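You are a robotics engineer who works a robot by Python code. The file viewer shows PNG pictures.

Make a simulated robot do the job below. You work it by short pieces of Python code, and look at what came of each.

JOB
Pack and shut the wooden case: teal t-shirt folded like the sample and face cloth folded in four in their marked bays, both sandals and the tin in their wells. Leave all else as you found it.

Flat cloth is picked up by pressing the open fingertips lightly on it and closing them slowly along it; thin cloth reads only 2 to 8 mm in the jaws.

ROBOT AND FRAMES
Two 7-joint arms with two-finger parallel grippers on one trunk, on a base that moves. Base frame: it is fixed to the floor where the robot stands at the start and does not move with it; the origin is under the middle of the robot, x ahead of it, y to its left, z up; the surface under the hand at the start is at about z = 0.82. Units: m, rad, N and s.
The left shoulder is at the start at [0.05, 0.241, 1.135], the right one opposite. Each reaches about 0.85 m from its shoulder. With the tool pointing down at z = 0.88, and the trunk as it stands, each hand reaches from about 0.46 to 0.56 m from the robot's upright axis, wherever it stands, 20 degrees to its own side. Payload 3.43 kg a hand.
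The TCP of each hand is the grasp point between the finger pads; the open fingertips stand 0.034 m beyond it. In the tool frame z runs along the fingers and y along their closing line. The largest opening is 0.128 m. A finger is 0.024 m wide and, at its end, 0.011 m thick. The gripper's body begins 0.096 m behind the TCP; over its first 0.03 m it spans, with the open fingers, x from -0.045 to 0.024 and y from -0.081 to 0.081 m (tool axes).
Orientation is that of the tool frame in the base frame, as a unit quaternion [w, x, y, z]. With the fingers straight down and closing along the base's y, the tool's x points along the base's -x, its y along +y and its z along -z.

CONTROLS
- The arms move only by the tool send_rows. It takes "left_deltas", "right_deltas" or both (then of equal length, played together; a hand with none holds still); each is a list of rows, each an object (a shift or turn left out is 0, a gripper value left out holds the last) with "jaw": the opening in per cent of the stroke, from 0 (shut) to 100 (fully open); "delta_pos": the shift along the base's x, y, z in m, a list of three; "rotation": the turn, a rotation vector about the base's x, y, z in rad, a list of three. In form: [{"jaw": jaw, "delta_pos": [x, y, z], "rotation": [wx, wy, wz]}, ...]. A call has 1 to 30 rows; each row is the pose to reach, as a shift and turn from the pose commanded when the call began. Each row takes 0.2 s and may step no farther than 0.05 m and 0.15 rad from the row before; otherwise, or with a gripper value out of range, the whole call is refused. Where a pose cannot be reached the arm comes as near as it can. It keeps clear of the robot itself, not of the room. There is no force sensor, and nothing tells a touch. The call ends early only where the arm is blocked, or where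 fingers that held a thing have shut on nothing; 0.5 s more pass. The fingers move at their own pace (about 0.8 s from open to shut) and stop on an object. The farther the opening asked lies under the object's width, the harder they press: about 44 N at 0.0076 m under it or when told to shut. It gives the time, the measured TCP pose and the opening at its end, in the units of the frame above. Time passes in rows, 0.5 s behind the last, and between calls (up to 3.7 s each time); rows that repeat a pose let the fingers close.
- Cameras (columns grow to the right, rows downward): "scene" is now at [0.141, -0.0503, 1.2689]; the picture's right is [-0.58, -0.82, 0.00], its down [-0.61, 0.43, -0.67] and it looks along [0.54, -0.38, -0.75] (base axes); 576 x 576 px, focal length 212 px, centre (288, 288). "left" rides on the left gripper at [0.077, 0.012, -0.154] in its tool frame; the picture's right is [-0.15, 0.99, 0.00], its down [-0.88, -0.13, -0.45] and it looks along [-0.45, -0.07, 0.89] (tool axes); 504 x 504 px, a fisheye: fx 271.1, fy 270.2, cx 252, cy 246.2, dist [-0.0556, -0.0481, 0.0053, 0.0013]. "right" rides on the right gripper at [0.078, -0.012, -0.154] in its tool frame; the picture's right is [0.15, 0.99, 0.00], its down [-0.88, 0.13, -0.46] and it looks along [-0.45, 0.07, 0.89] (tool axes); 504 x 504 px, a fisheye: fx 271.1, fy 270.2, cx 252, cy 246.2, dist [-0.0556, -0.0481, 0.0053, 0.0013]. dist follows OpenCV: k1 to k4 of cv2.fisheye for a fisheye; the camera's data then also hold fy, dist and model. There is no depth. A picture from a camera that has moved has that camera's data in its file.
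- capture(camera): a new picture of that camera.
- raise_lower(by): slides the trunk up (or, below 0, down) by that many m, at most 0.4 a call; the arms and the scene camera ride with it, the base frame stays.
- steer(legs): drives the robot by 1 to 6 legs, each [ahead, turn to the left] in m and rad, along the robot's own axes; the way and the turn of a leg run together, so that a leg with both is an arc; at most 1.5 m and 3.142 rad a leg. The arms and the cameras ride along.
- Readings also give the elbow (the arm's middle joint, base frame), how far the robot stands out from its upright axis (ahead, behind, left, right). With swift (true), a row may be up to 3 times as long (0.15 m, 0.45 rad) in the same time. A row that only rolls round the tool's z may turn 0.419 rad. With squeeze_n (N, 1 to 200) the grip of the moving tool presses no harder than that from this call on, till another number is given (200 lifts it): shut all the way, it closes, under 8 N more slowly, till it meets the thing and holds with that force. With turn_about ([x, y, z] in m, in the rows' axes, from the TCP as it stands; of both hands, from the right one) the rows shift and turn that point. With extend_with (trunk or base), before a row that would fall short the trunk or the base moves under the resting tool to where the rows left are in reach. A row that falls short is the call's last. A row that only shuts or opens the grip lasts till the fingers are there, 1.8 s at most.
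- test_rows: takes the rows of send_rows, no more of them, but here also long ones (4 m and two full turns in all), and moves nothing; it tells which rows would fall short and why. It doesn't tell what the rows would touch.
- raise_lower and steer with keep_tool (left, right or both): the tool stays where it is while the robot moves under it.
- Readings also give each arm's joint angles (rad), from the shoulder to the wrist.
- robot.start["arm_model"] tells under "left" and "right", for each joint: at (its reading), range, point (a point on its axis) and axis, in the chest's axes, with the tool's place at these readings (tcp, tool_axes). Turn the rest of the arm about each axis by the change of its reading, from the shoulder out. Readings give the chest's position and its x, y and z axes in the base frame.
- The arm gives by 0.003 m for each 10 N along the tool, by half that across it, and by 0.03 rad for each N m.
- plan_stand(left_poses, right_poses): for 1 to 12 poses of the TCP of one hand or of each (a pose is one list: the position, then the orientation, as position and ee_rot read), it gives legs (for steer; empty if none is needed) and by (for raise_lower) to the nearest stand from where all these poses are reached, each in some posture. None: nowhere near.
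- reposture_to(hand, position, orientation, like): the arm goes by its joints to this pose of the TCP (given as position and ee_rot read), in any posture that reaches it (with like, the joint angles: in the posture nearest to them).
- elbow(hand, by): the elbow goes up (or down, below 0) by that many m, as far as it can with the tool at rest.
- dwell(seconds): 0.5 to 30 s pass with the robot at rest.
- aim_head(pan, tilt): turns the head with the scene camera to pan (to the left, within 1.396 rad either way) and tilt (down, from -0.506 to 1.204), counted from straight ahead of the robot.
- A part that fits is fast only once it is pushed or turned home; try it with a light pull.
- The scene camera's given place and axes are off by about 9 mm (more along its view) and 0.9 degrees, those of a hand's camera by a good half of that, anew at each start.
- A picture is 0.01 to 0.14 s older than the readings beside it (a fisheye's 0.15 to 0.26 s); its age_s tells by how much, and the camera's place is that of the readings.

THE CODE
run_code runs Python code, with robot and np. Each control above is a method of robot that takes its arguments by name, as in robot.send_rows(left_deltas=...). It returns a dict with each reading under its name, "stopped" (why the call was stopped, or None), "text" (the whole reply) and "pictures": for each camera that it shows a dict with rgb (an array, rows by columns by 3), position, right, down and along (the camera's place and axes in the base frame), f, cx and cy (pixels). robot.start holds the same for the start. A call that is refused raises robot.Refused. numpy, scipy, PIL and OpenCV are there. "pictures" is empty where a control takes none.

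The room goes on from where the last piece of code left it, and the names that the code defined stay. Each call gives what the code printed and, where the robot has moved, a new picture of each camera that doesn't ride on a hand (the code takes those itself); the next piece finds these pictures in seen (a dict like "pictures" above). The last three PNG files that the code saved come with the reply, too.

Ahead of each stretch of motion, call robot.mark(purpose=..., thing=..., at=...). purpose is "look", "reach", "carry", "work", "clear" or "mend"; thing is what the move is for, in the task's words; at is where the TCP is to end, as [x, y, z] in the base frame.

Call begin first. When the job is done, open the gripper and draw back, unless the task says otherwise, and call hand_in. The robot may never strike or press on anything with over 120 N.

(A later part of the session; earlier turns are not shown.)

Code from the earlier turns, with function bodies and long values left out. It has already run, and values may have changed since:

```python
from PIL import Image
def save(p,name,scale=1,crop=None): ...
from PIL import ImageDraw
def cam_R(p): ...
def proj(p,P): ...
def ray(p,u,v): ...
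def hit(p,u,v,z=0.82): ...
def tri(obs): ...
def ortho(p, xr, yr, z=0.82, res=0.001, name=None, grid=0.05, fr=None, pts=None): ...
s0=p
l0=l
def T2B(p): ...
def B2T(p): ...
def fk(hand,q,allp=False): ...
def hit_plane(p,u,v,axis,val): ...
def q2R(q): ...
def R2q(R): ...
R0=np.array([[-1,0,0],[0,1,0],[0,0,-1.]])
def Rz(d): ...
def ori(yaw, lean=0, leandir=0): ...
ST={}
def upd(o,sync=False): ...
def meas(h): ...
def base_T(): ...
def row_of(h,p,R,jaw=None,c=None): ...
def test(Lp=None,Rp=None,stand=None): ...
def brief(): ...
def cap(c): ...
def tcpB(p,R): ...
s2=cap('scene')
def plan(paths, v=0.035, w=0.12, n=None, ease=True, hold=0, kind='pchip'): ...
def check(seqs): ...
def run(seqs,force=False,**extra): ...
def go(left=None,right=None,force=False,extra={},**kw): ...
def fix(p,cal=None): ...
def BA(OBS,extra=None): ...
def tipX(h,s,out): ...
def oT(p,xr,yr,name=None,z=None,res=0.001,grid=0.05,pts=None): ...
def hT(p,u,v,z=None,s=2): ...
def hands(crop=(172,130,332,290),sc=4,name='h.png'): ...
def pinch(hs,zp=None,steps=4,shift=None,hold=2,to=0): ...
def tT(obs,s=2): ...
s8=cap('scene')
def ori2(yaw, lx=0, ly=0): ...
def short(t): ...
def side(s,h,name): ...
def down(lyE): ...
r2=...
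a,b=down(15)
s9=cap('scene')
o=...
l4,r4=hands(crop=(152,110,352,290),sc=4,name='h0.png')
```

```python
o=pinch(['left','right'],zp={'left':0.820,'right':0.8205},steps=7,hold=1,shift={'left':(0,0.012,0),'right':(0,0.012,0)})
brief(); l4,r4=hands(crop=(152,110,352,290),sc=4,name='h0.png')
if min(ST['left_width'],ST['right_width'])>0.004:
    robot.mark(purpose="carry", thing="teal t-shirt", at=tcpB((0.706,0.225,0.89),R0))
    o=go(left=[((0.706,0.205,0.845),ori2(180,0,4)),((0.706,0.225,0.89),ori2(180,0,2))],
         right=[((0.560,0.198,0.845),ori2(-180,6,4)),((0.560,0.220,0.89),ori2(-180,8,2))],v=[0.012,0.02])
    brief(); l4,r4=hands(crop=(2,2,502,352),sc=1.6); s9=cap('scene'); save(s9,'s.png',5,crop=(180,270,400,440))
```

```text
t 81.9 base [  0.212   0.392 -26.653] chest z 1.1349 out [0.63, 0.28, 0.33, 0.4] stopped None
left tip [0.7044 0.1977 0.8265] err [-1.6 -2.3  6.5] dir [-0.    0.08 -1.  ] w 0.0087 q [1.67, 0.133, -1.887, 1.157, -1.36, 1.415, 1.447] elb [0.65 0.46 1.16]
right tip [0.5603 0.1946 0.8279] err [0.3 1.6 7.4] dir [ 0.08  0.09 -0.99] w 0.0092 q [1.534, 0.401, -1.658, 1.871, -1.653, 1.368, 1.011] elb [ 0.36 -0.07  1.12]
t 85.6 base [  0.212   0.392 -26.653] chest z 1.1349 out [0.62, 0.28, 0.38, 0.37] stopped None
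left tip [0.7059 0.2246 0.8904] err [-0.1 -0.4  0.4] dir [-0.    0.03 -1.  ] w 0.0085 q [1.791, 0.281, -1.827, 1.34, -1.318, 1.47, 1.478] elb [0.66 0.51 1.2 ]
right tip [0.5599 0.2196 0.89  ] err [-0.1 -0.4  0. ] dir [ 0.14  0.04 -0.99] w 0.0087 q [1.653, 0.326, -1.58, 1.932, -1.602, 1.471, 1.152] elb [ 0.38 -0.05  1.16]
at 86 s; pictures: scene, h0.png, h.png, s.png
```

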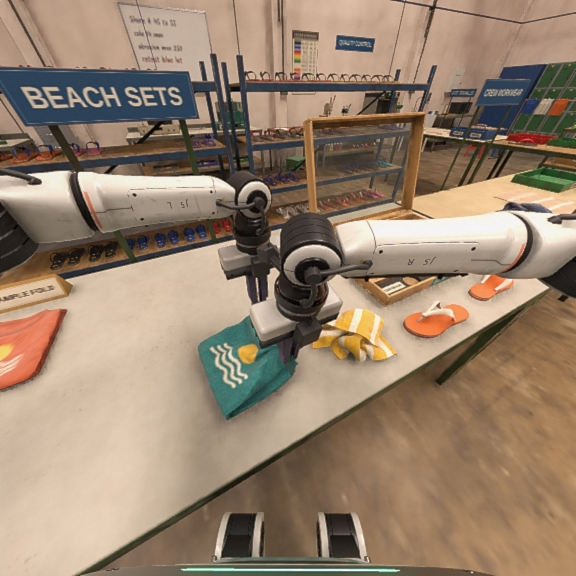

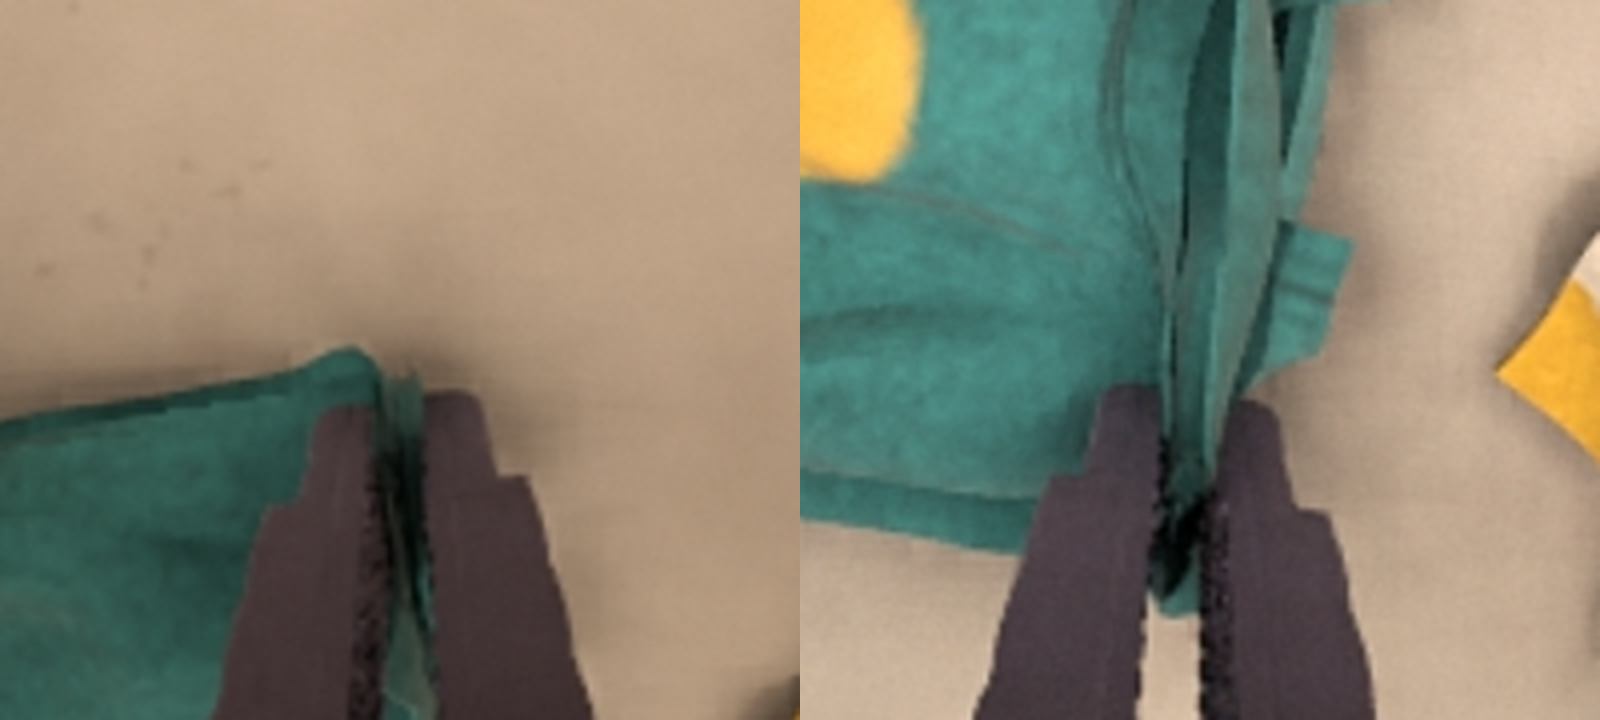

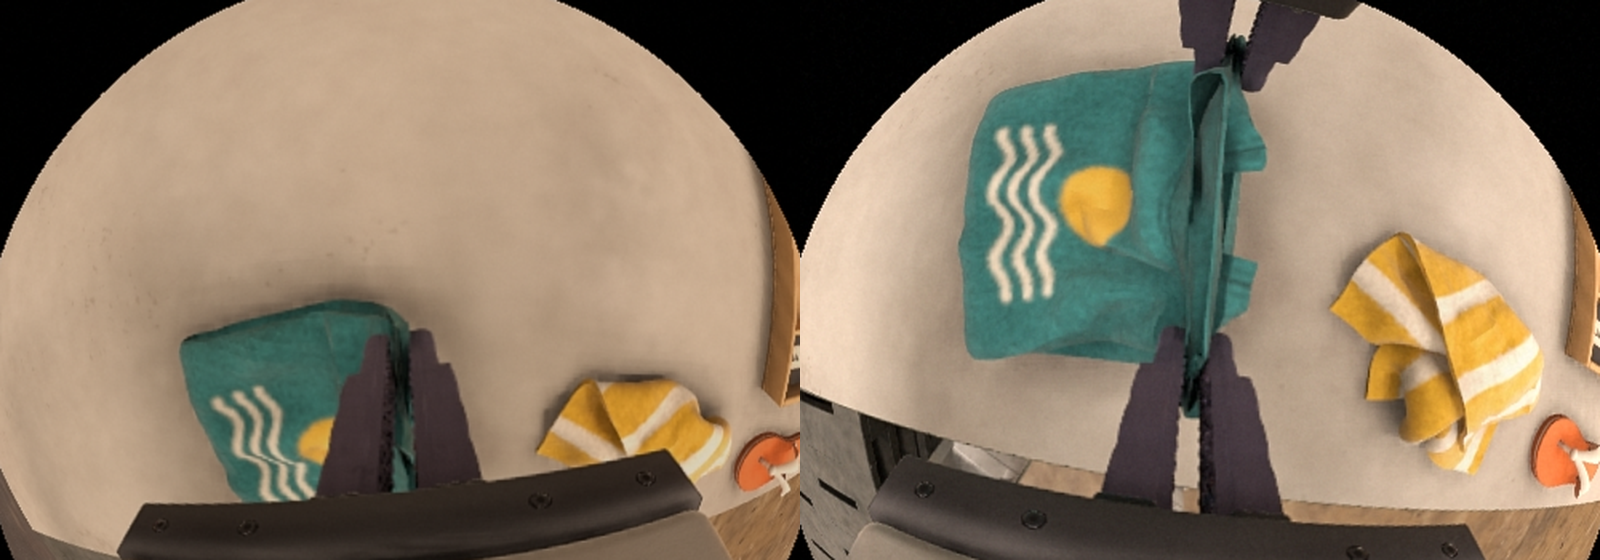

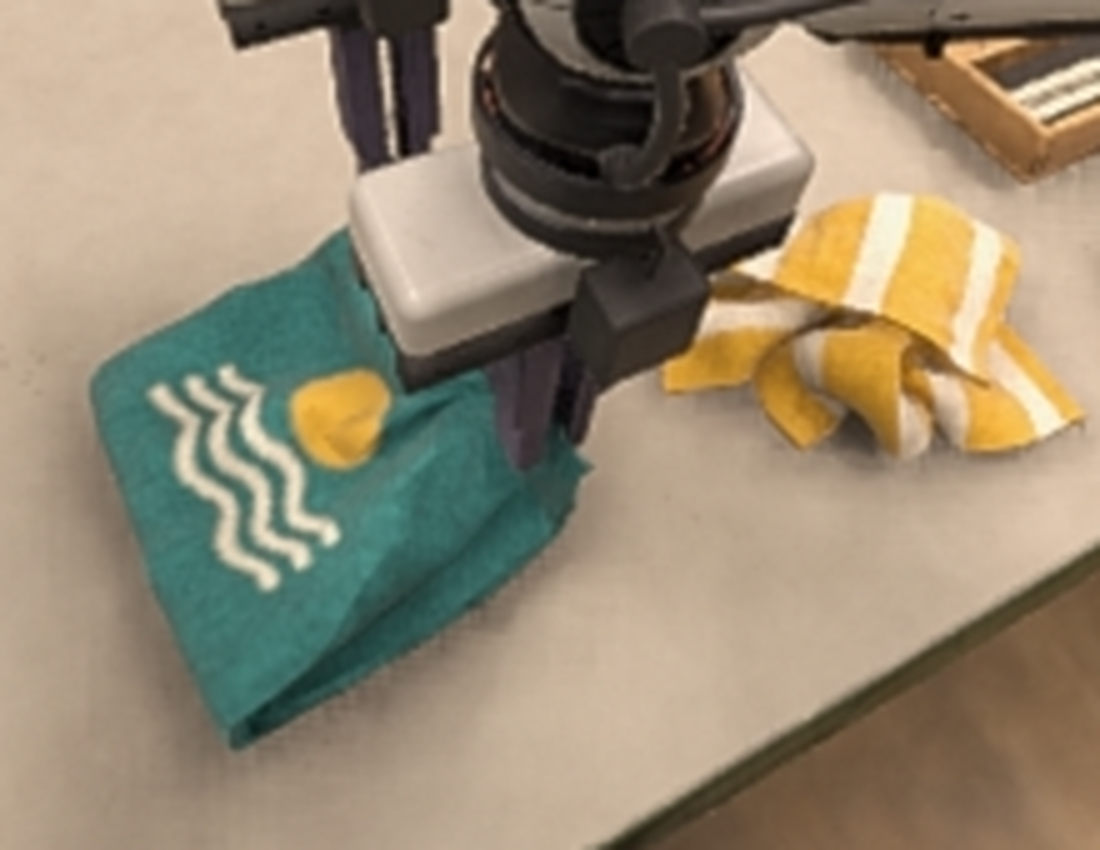

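```python
SEP=0.073
def pair(c,psi,ly,jaw=None,lv=(-4,6),sep=None):
    M=Rz(psi); s=sep or SEP; c=np.array(c,float)
    return (c+M@[s,0,0],M@ori2(180,lv[0],ly),jaw),(c+M@[-s,0,0],M@ori2(-180,lv[1],ly),jaw)
def gopair(ws,run_=True,**kw):
    L=[w[0] for w in ws]; R=[w[1] for w in ws]
    sq=plan({'left':L,'right':R},**kw)
    return run(sq) if run_ else check(sq)
ws=[pair((0.633,0.265,0.95),0,0,lv=(-2,8)),pair((0.633,0.29,1.02),4,-4,lv=(-3,8)),pair((0.632,0.27,1.075),22,-10),pair((0.628,0.225,1.10),43,-16),pair((0.623,0.186,1.11),63.4,-22)]
robot.mark(purpose="carry", thing="teal t-shirt", at=tcpB(*ws[-1][0][:2]))
o=gopair(ws,v=0.028,w=0.11,kind='cubic'); brief()
s9=cap('scene'); save(s9,'s.png',2); l4,r4=hands(crop=(2,2,502,352),sc=1.6)
```

```text
t 89.6 base [  0.212   0.392 -26.653] chest z 1.1352 out [0.47, 0.28, 0.43, 0.44] stopped None
left tip [0.656  0.2511 1.11  ] err [ 0.3 -0.2  0. ] dir [ 0.3  -0.23 -0.93] w 0.0081 q [2.34, 0.503, -1.74, 1.803, -1.215, 1.452, 2.826] elb [0.61 0.61 1.33]
right tip [0.5902 0.1209 1.1102] err [-0.2  0.2  0.2] dir [ 0.38 -0.08 -0.92] w 0.0085 q [2.046, 0.522, -1.384, 1.822, -1.412, 1.674, -0.243] elb [ 0.31 -0.08  1.27]
at 90 s; pictures: scene, s.png, h.png
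```

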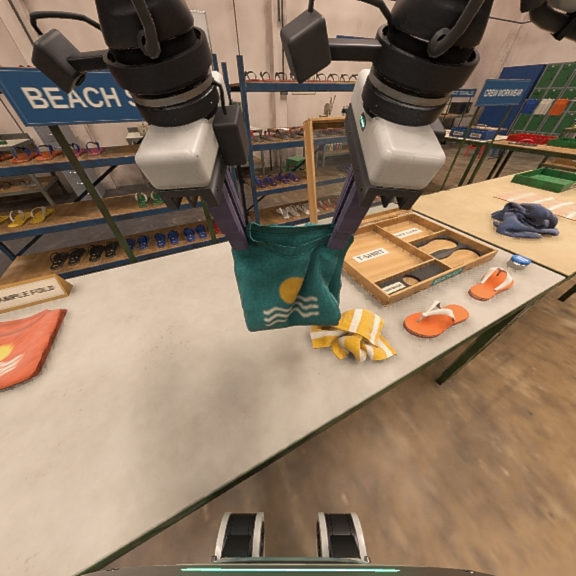

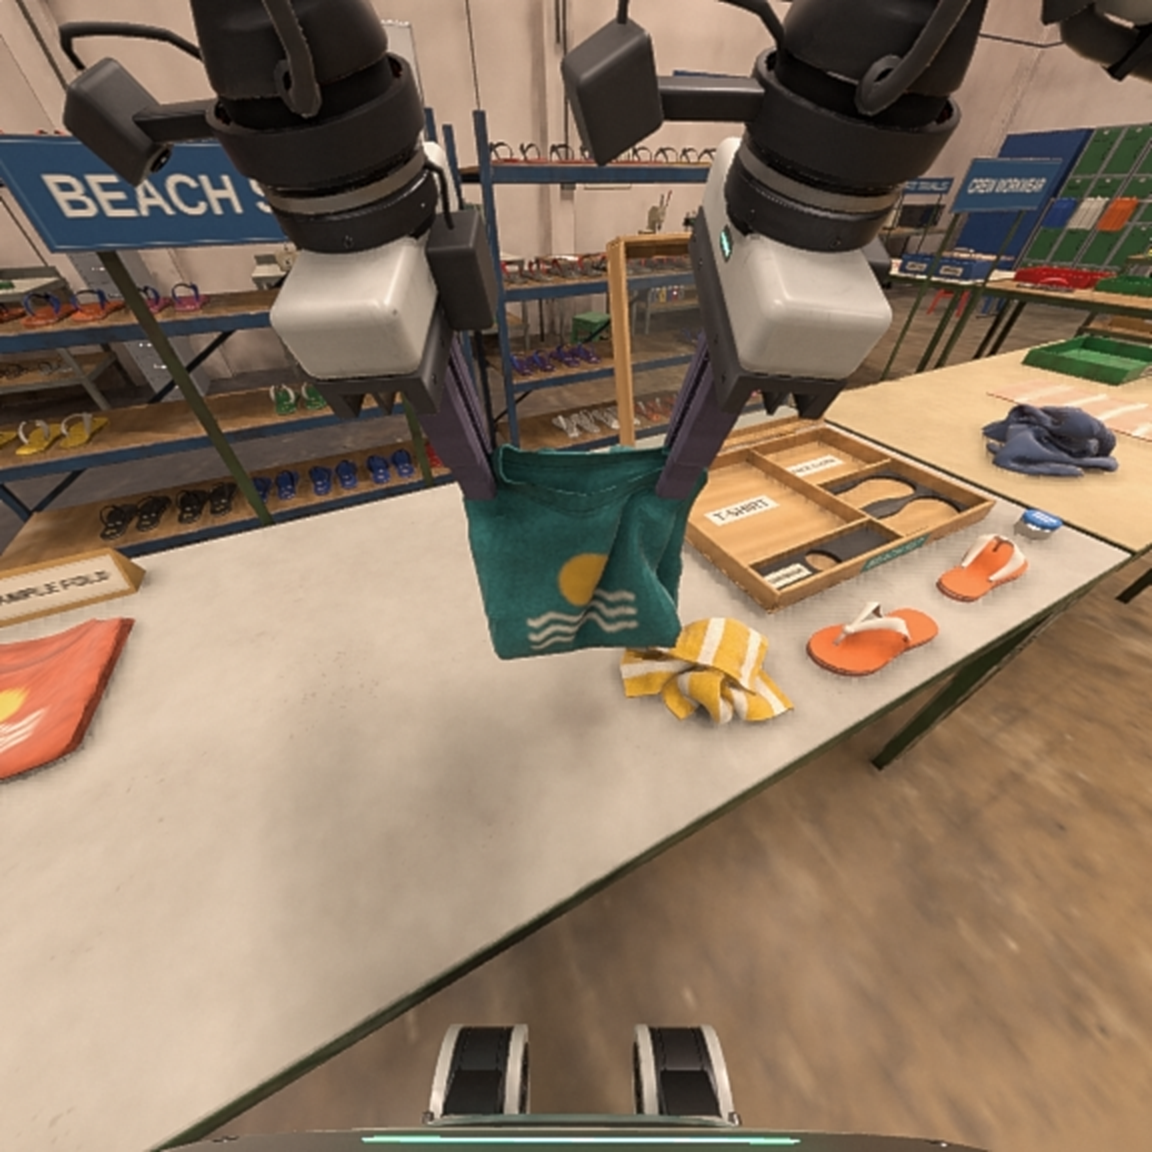

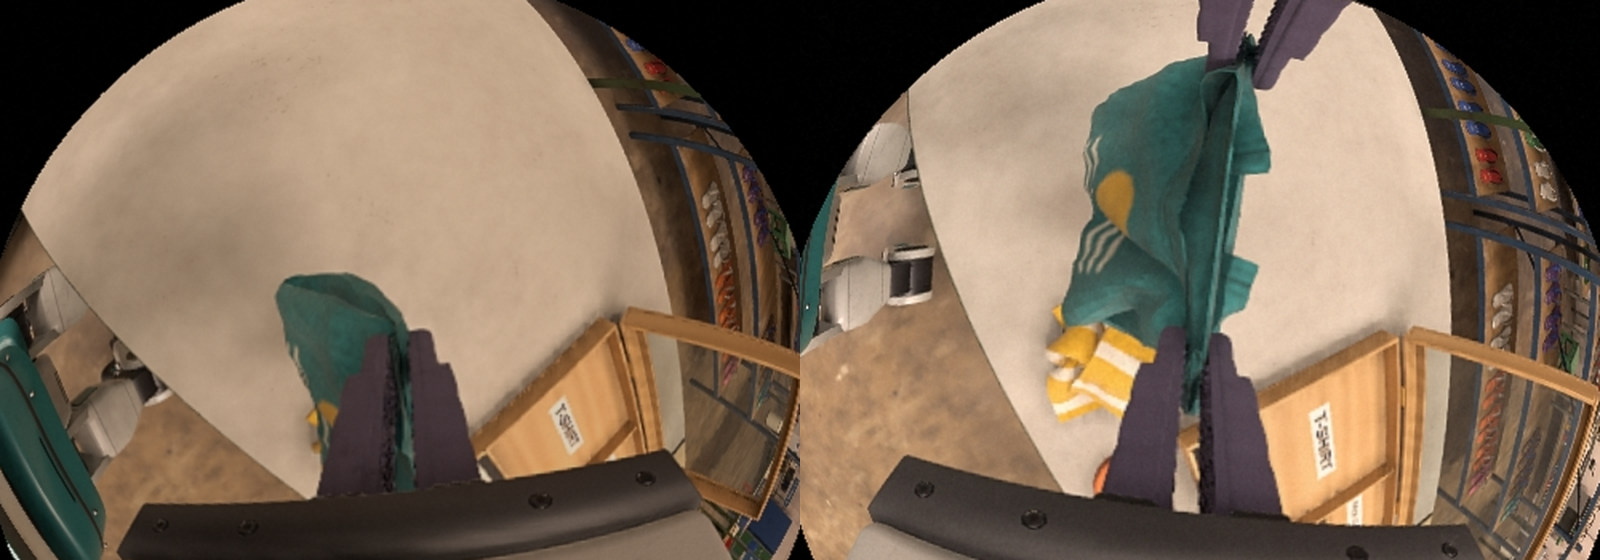

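```python
oT(s2,(0.55,1.1),(-0.75,-0.05),'o1.png',res=0.0007,z=0.856,grid=0.02)
oT(s9,(0.55,1.1),(-0.75,-0.05),'o2.png',res=0.0007,z=0.856,grid=0.02)
oT(s0,(0.55,1.1),(-0.75,-0.05),'o3.png',res=0.0007,z=0.856,grid=0.02)
```

```text
at 90 s; pictures: o1.png, o2.png, o3.png
```

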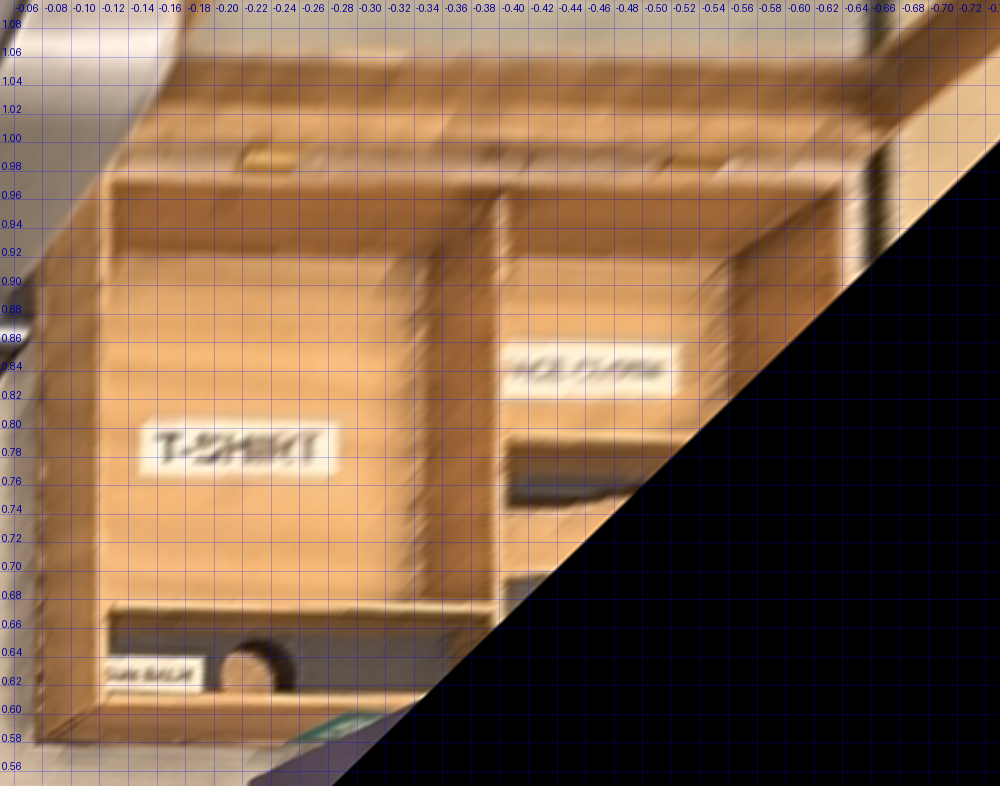

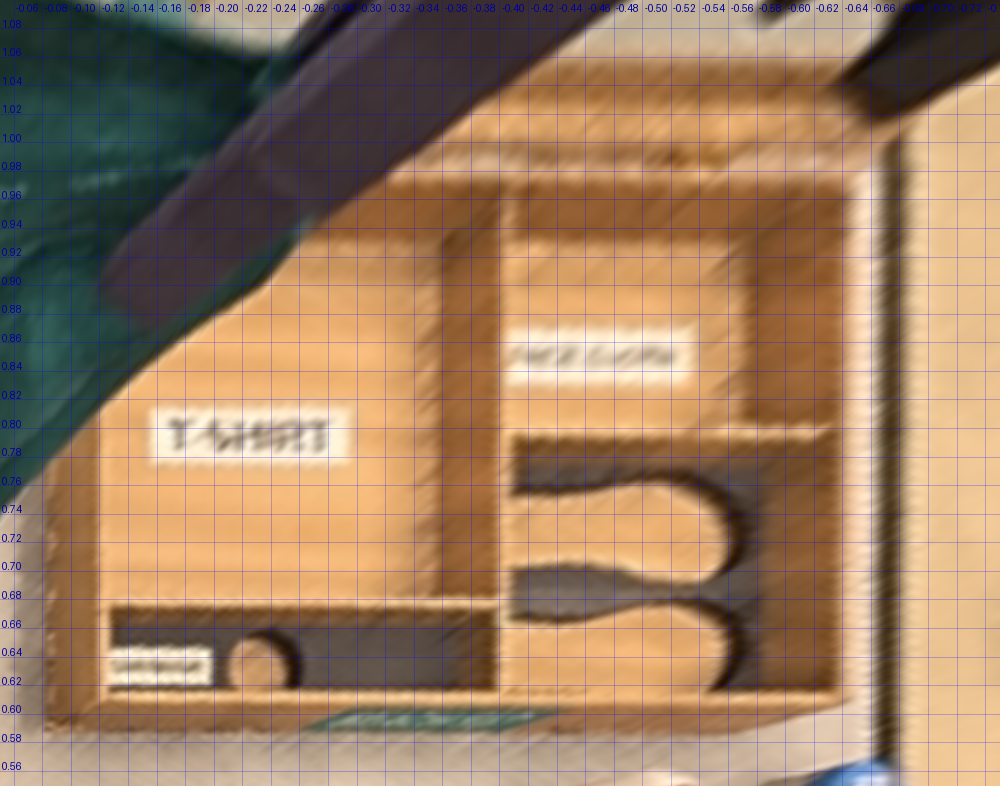

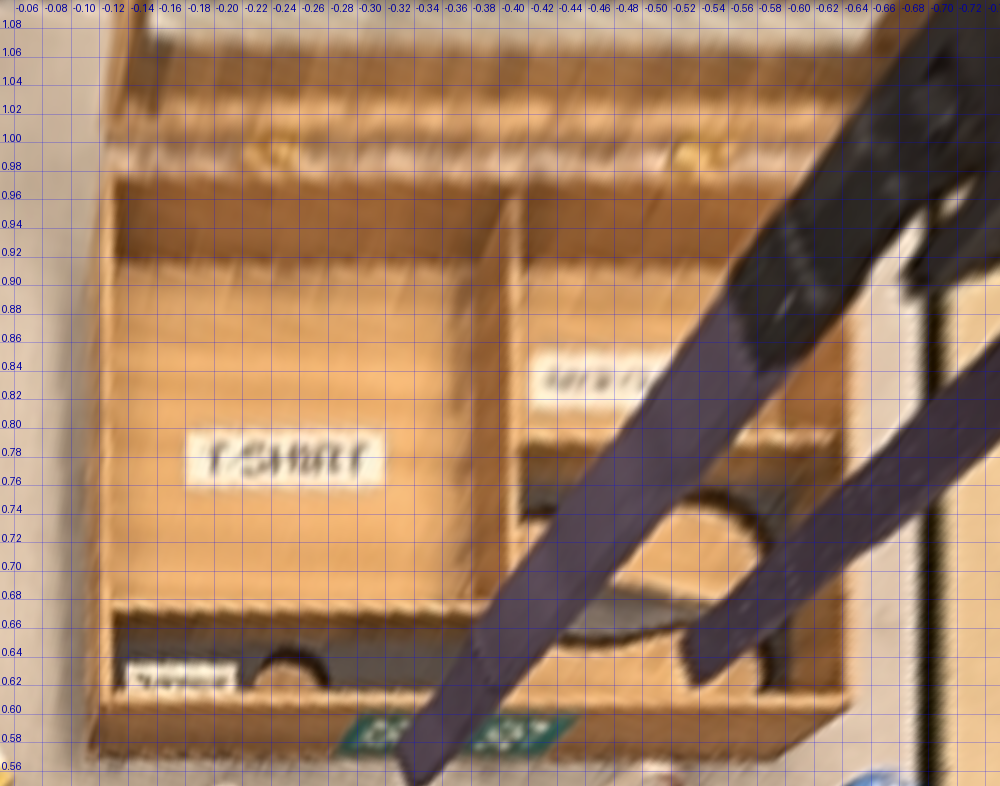

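```python
def arc(pose,L,dth):
    x,y,h=pose; h=np.radians(h); d=np.radians(dth)
    if abs(d)<1e-6: return (x+L*np.cos(h),y+L*np.sin(h),np.degrees(h))
    R=L/d; return (x+R*(np.sin(h+d)-np.sin(h)),y-R*(np.cos(h+d)-np.cos(h)),np.degrees(h+d))
b=base_T(); t1=-90-b[2]; p1=arc(b,-0.16,t1); Rr=0.243-p1[0]; L2=p1[1]-(-0.264+Rr)
p2=arc(p1,L2,0); p3=arc(p2,Rr*np.pi/2,90); print(p1,p2,p3)
robot.mark(purpose="carry", thing="teal t-shirt", at=tcpB((0.703,-0.19,1.11),R0))
o=robot.steer(legs=[[-0.16,float(np.radians(t1))],[float(L2),0],[float(Rr*np.pi/2),float(np.pi/2)]]); upd(o,True); brief()
s10=cap('scene'); save(s10,'s.png',2); l10,r10=hands(crop=(2,2,502,352),sc=1.6)
oT(s10,(0.42,1.1),(-0.8,0.2),'o1.png',res=0.0008,z=0.856,grid=0.02)
```

```text
(np.float64(0.13226679999494653), np.float64(0.5208629825267544), np.float64(-90.0)) (np.float64(0.13226679999494656), np.float64(-0.15326679999494652), np.float64(-90.0)) (np.float64(0.24300000000000002), np.float64(-0.26399999999999996), np.float64(0.0))
t 100.6 base [ 0.251 -0.259  2.567] chest z 1.135 out [0.47, 0.28, 0.43, 0.44] stopped None
left tip [ 0.7078 -0.1666  1.1097] err [0. 0. 0.] dir [ 0.38 -0.05 -0.92] w 0.0079 q [2.356, 0.501, -1.758, 1.808, -1.206, 1.436, 2.827] elb [0.49 0.12 1.33]
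right tip [ 0.7142 -0.3123  1.1097] err [0. 0. 0.] dir [ 0.37  0.12 -0.92] w 0.0084 q [2.042, 0.522, -1.382, 1.82, -1.412, 1.674, -0.248] elb [ 0.57 -0.63  1.26]
at 102 s; pictures: scene, s.png, h.png, o1.png
```

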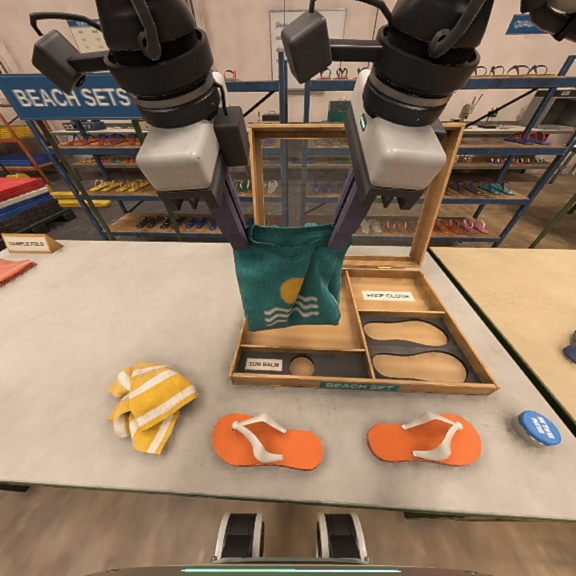

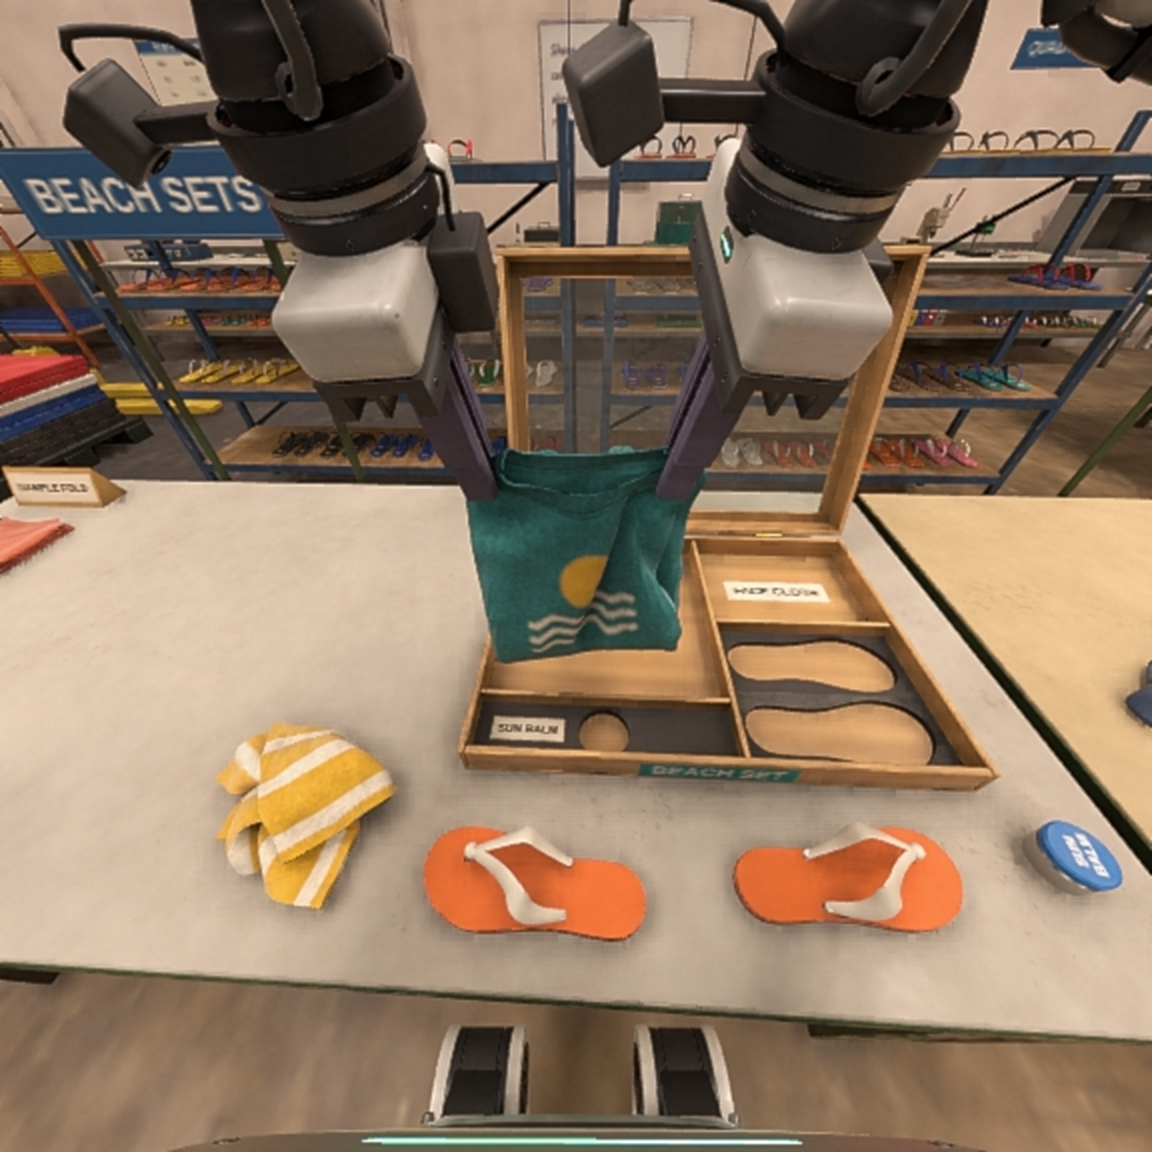

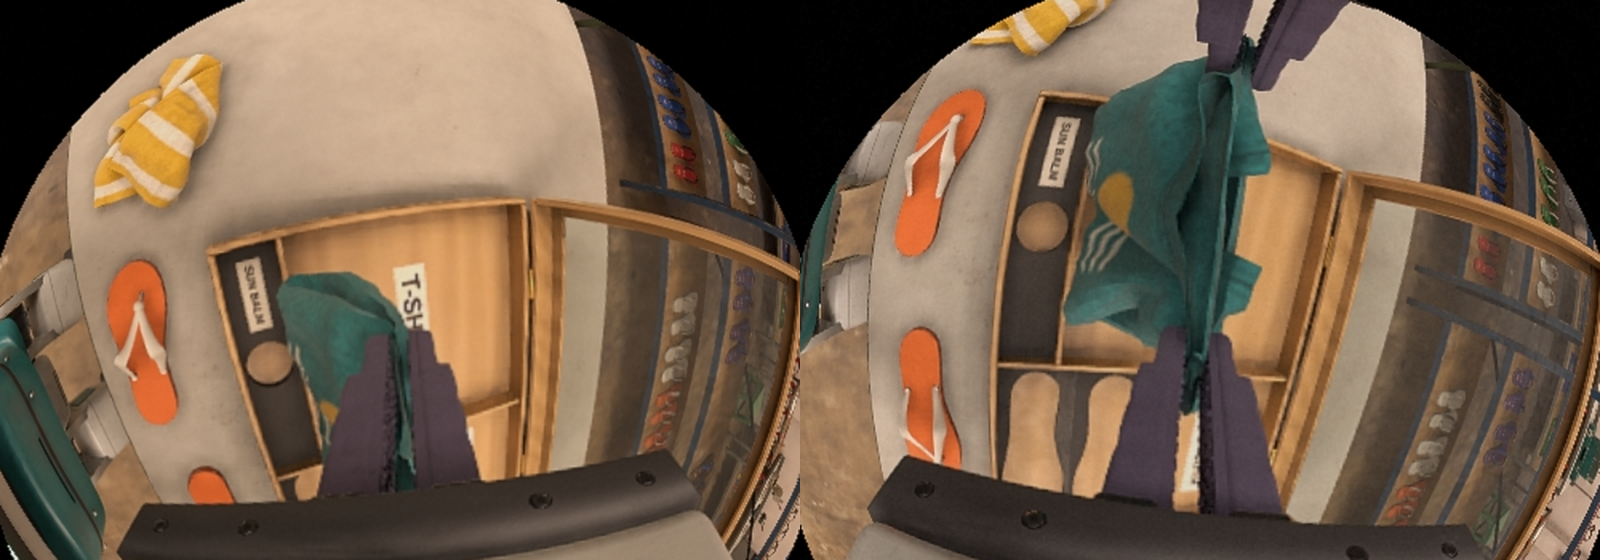

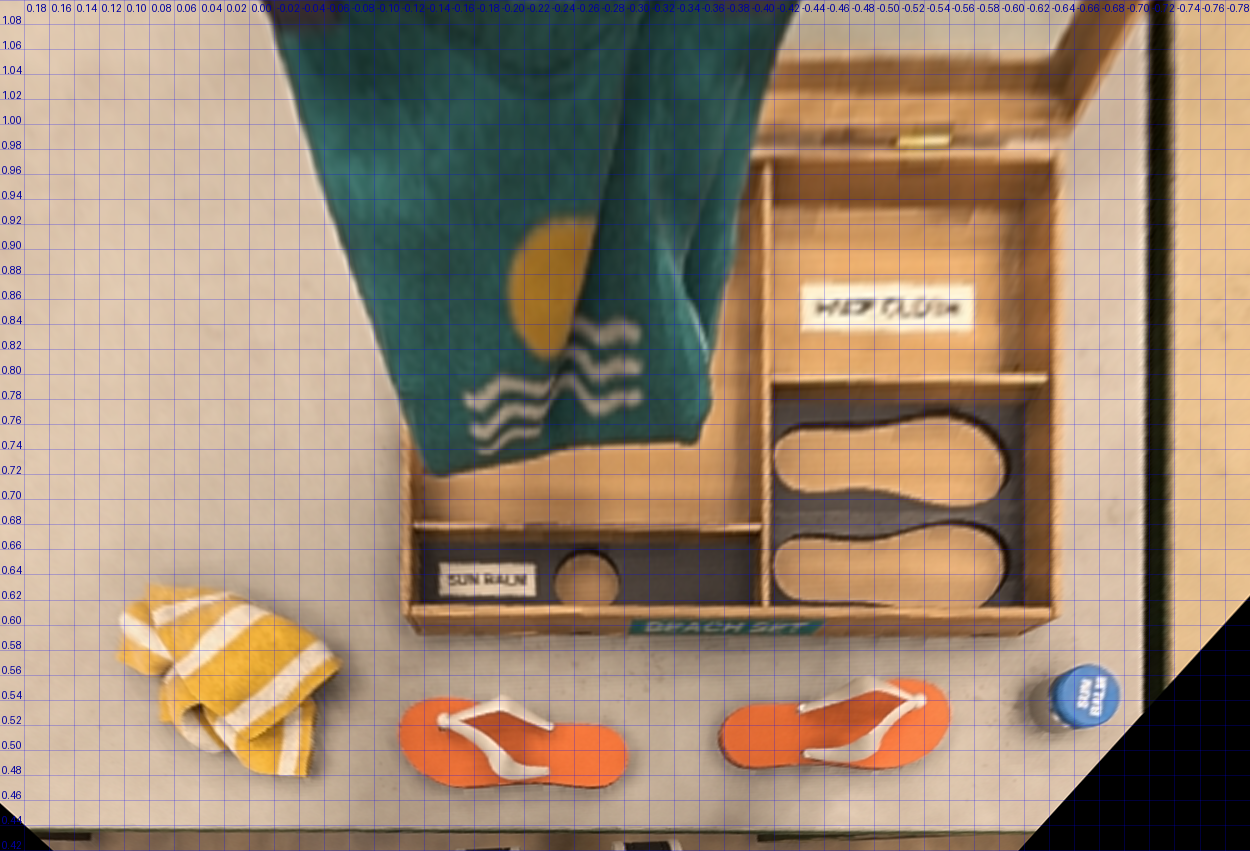

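```python
print('bottom left',tT([(s10,497,655),(l10,(283/1.6+2)*2,(285/1.6+2)*2),(r10,(300/1.6+2)*2,(108/1.6+2)*2)]))
yb=-0.264
ws=[pair((0.745,yb,1.09),90,-22,lv=(-1,4),sep=0.074),pair((0.762,yb,1.015),90,-20,lv=(0,4),sep=0.074),pair((0.82,yb,0.952),90,-17,lv=(0,4),sep=0.074),pair((0.868,yb,0.895),90,-14,lv=(0,4),sep=0.074),pair((0.892,yb,0.856),90,-12,lv=(0,4),sep=0.074)]
robot.mark(purpose="carry", thing="teal t-shirt", at=tcpB(*ws[-1][0][:2]))
o=gopair(ws,v=0.022,kind='cubic'); brief()
s11=cap('scene'); l11,r11=hands(crop=(2,2,502,352),sc=1.6)
oT(s11,(0.6,1.05),(-0.48,-0.05),'o1.png',res=0.0005,z=0.845,grid=0.02)
```

```text
bottom left (array([ 0.6724, -0.1597,  0.9349]), [(-0.5, -0.4), (-1.5, -0.2), (0.7, 1.3)])
t 105.6 base [ 0.252 -0.259  2.567] chest z 1.135 out [0.68, 0.28, 0.31, 0.38] stopped None
left tip [ 0.8923 -0.19    0.8565] err [ 0.3 -0.   0.5] dir [ 0.21 -0.   -0.98] w 0.0078 q [1.703, 0.045, -1.943, 0.867, -1.375, 1.229, 2.332] elb [ 0.6  -0.01  1.17]
right tip [ 0.8918 -0.3377  0.8557] err [-0.2  0.3 -0.3] dir [ 0.21  0.07 -0.98] w 0.0084 q [1.56, 0.316, -1.609, 1.1, -1.672, 1.335, -0.738] elb [ 0.62 -0.56  1.13]
at 108 s; pictures: scene, h.png, o1.png
```

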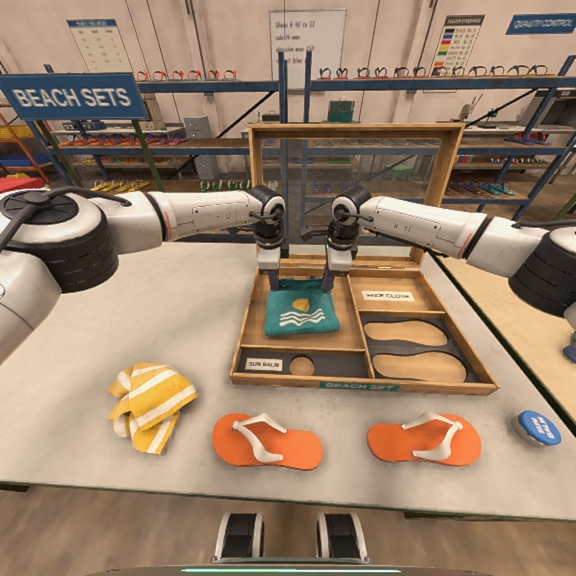

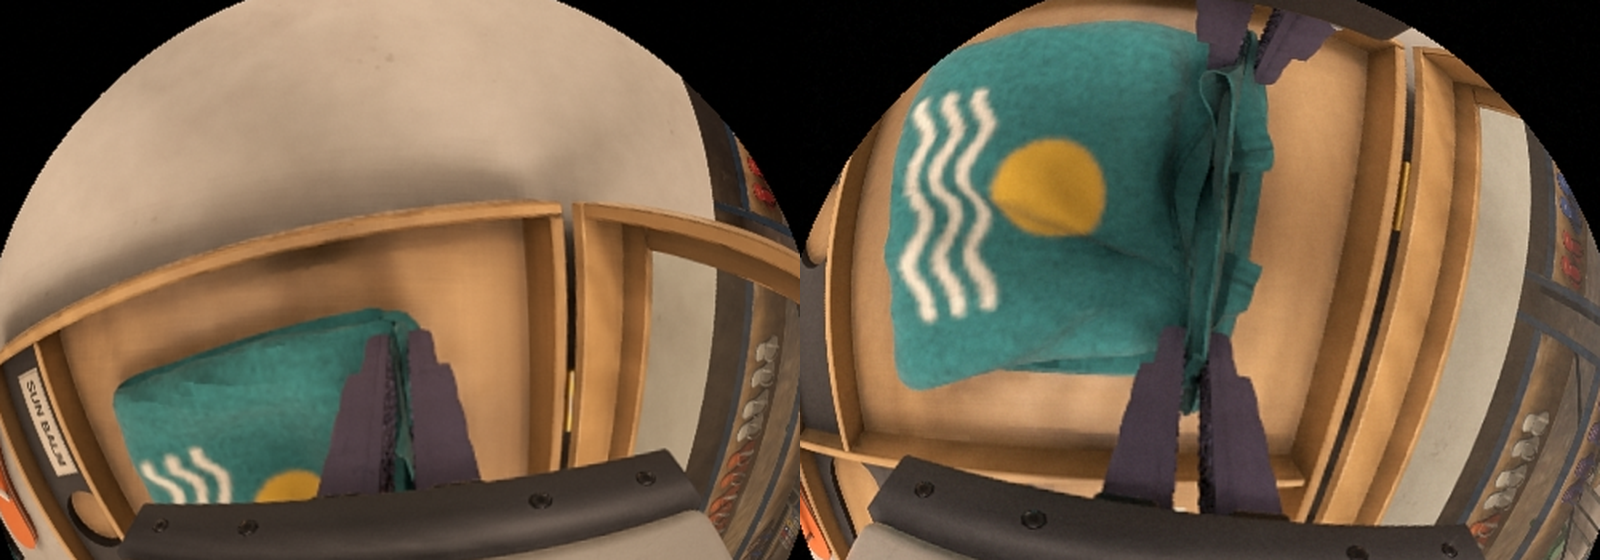

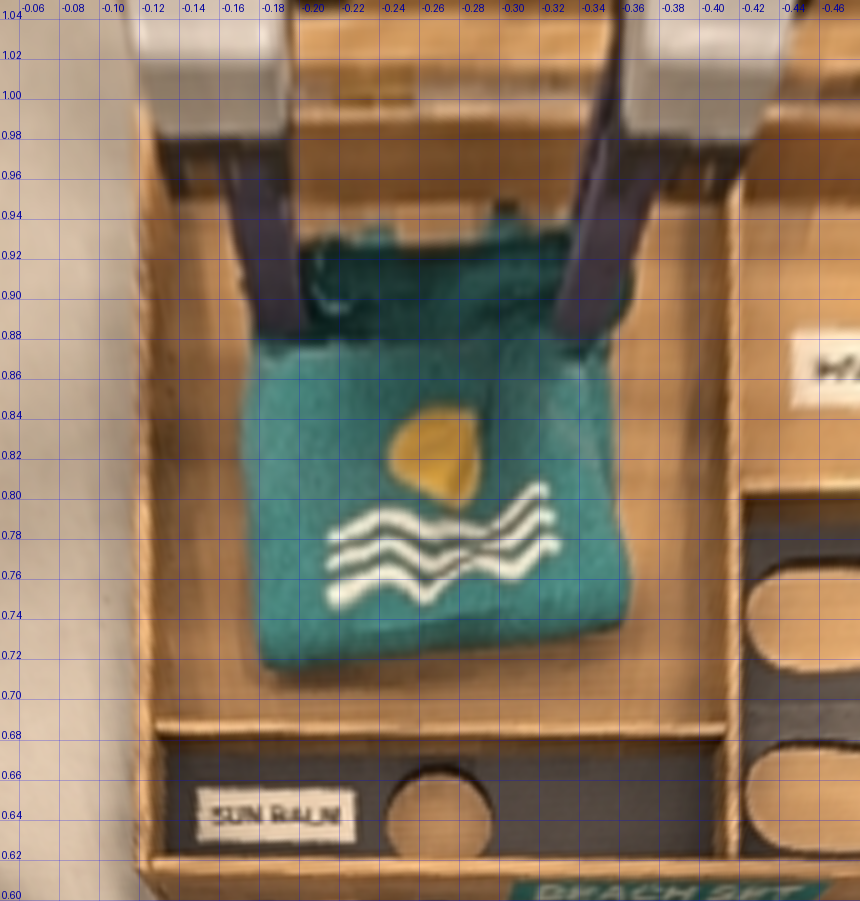

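```python
ws=[pair((0.893,yb,0.847),90,-11,0,lv=(0,4),sep=0.074),pair((0.895,yb,0.849),90,-12,36,lv=(0,4),sep=0.074),pair((0.932,yb,0.853),90,-18,36,lv=(0,4),sep=0.074),pair((0.925,yb,0.90),90,-20,36,lv=(-2,5),sep=0.078)]
robot.mark(purpose="clear", thing="teal t-shirt", at=tcpB(*ws[-1][0][:2]))
o=gopair(ws,v=[0.008,0.008,0.013,0.02]); brief()
s11=cap('scene'); l11,r11=hands(crop=(2,2,502,352),sc=1.6)
oT(s11,(0.6,1.05),(-0.48,-0.05),'o1.png',res=0.0005,z=0.845,grid=0.02); oT(r11,(0.66,1.02),(-0.44,-0.1),'o2.png',res=0.0005,z=0.84,grid=0.02)
```

```text
t 110.9 base [ 0.252 -0.259  2.567] chest z 1.135 out [0.71, 0.28, 0.33, 0.39] stopped None
left tip [ 0.9248 -0.1851  0.9005] err [-0.2  0.9  0.5] dir [ 0.34 -0.03 -0.94] w 0.0457 q [1.772, 0.098, -1.93, 0.929, -1.428, 1.148, 2.349] elb [0.6  0.01 1.19]
right tip [ 0.925  -0.3422  0.8996] err [ 0.  -0.2 -0.4] dir [ 0.34  0.09 -0.94] w 0.0464 q [1.618, 0.347, -1.597, 1.133, -1.731, 1.281, -0.728] elb [ 0.62 -0.57  1.15]
at 111 s; pictures: scene, h.png, o1.png, o2.png
```

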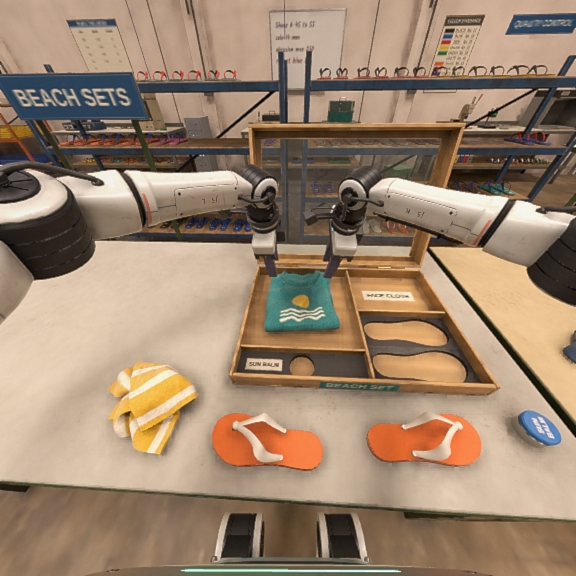

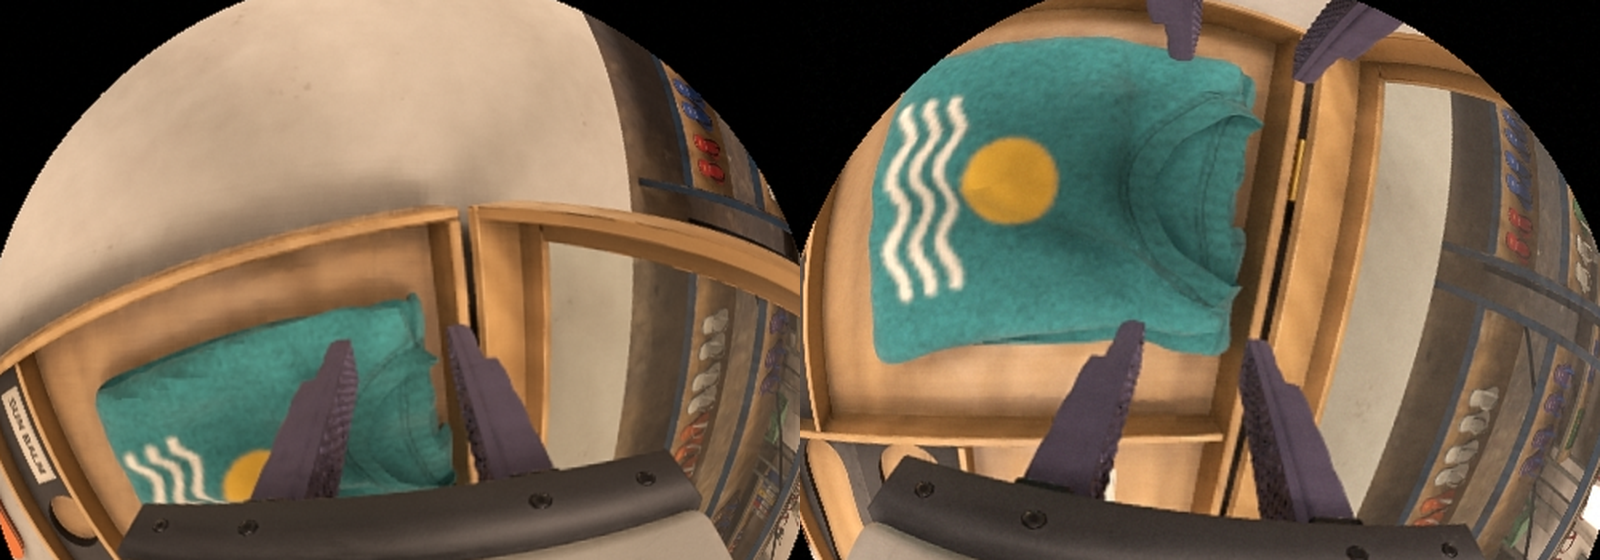

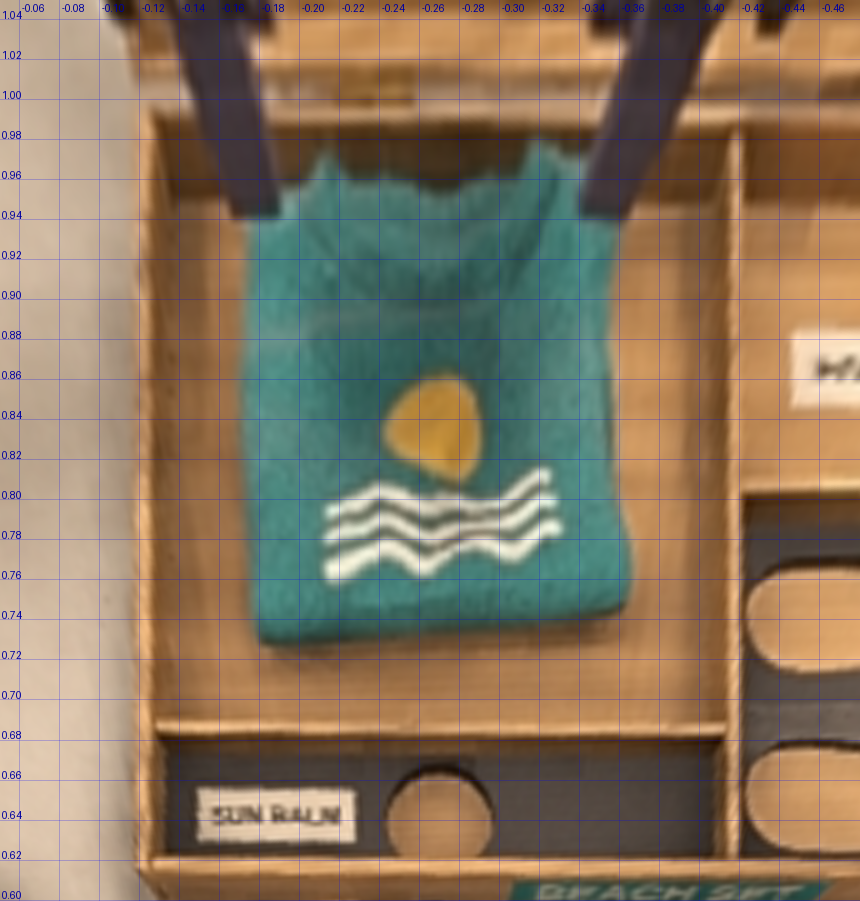

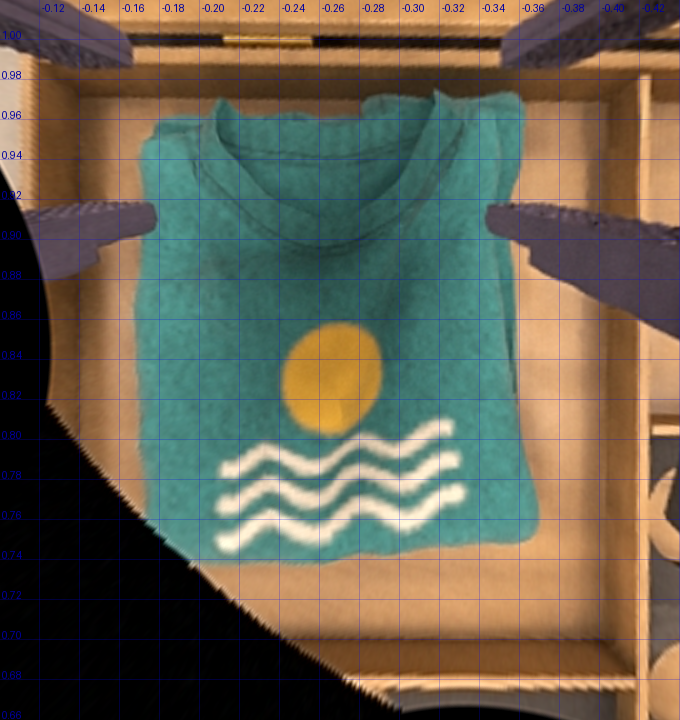

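```python
def zoom(p,crop,sc,name):
    I=Image.fromarray(np.asarray(p['rgb']).astype(np.uint8)).crop(crop); I=I.resize((I.width*sc,I.height*sc),Image.BICUBIC)
    d=ImageDraw.Draw(I,'RGBA')
    for u in range((crop[0]//20+1)*20,crop[2],20): d.line([((u-crop[0])*sc,0),((u-crop[0])*sc,8)],fill=(0,0,255,255)); d.text(((u-crop[0])*sc+2,8),str(u),fill=(0,0,255,255))
    for v in range((crop[1]//20+1)*20,crop[3],20): d.line([(0,(v-crop[1])*sc),(8,(v-crop[1])*sc)],fill=(0,0,255,255)); d.text((10,(v-crop[1])*sc-5),str(v),fill=(0,0,255,255))
    if name: I.save(name)
    return I
def tile(ims,name):
    W=sum(i.width for i in ims); H=max(i.height for i in ims); I=Image.new('RGB',(W,H)); x=0
    for i in ims: I.paste(i,(x,0)); x+=i.width
    I.save(name)
tile([zoom(s11,(255,255,350,340),8,None),zoom(l11,(210,160,320,310),5,None),zoom(r11,(200,10,320,250),4,None)],'o1.png')
tile([zoom(r2,(210,210,345,325),6,None),zoom(l0,(150,225,280,325),6,None)],'o2.png')
tile([zoom(s10,(100,350,210,465),7,None),zoom(s8,(405,355,550,470),6,None)],'o3.png')
```

```text
Traceback (most recent call last):
  File "code45", line 14, in <module>
    tile([zoom(r2,(210,210,345,325),6,None),zoom(l0,(150,225,280,325),6,None)],'o2.png')
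          ~~~~^^^^^^^^^^^^^^^^^^^^^^^^^^^^^
  File "code45", line 3, in zoom
    I=Image.fromarray(np.asarray(p['rgb']).astype(np.uint8)).crop(crop); I=I.resize((I.width*sc,I.height*sc),Image.BICUBIC)
                                 ~^^^^^^^
KeyError: 'rgb'
at 111 s; pictures: o1.png
```

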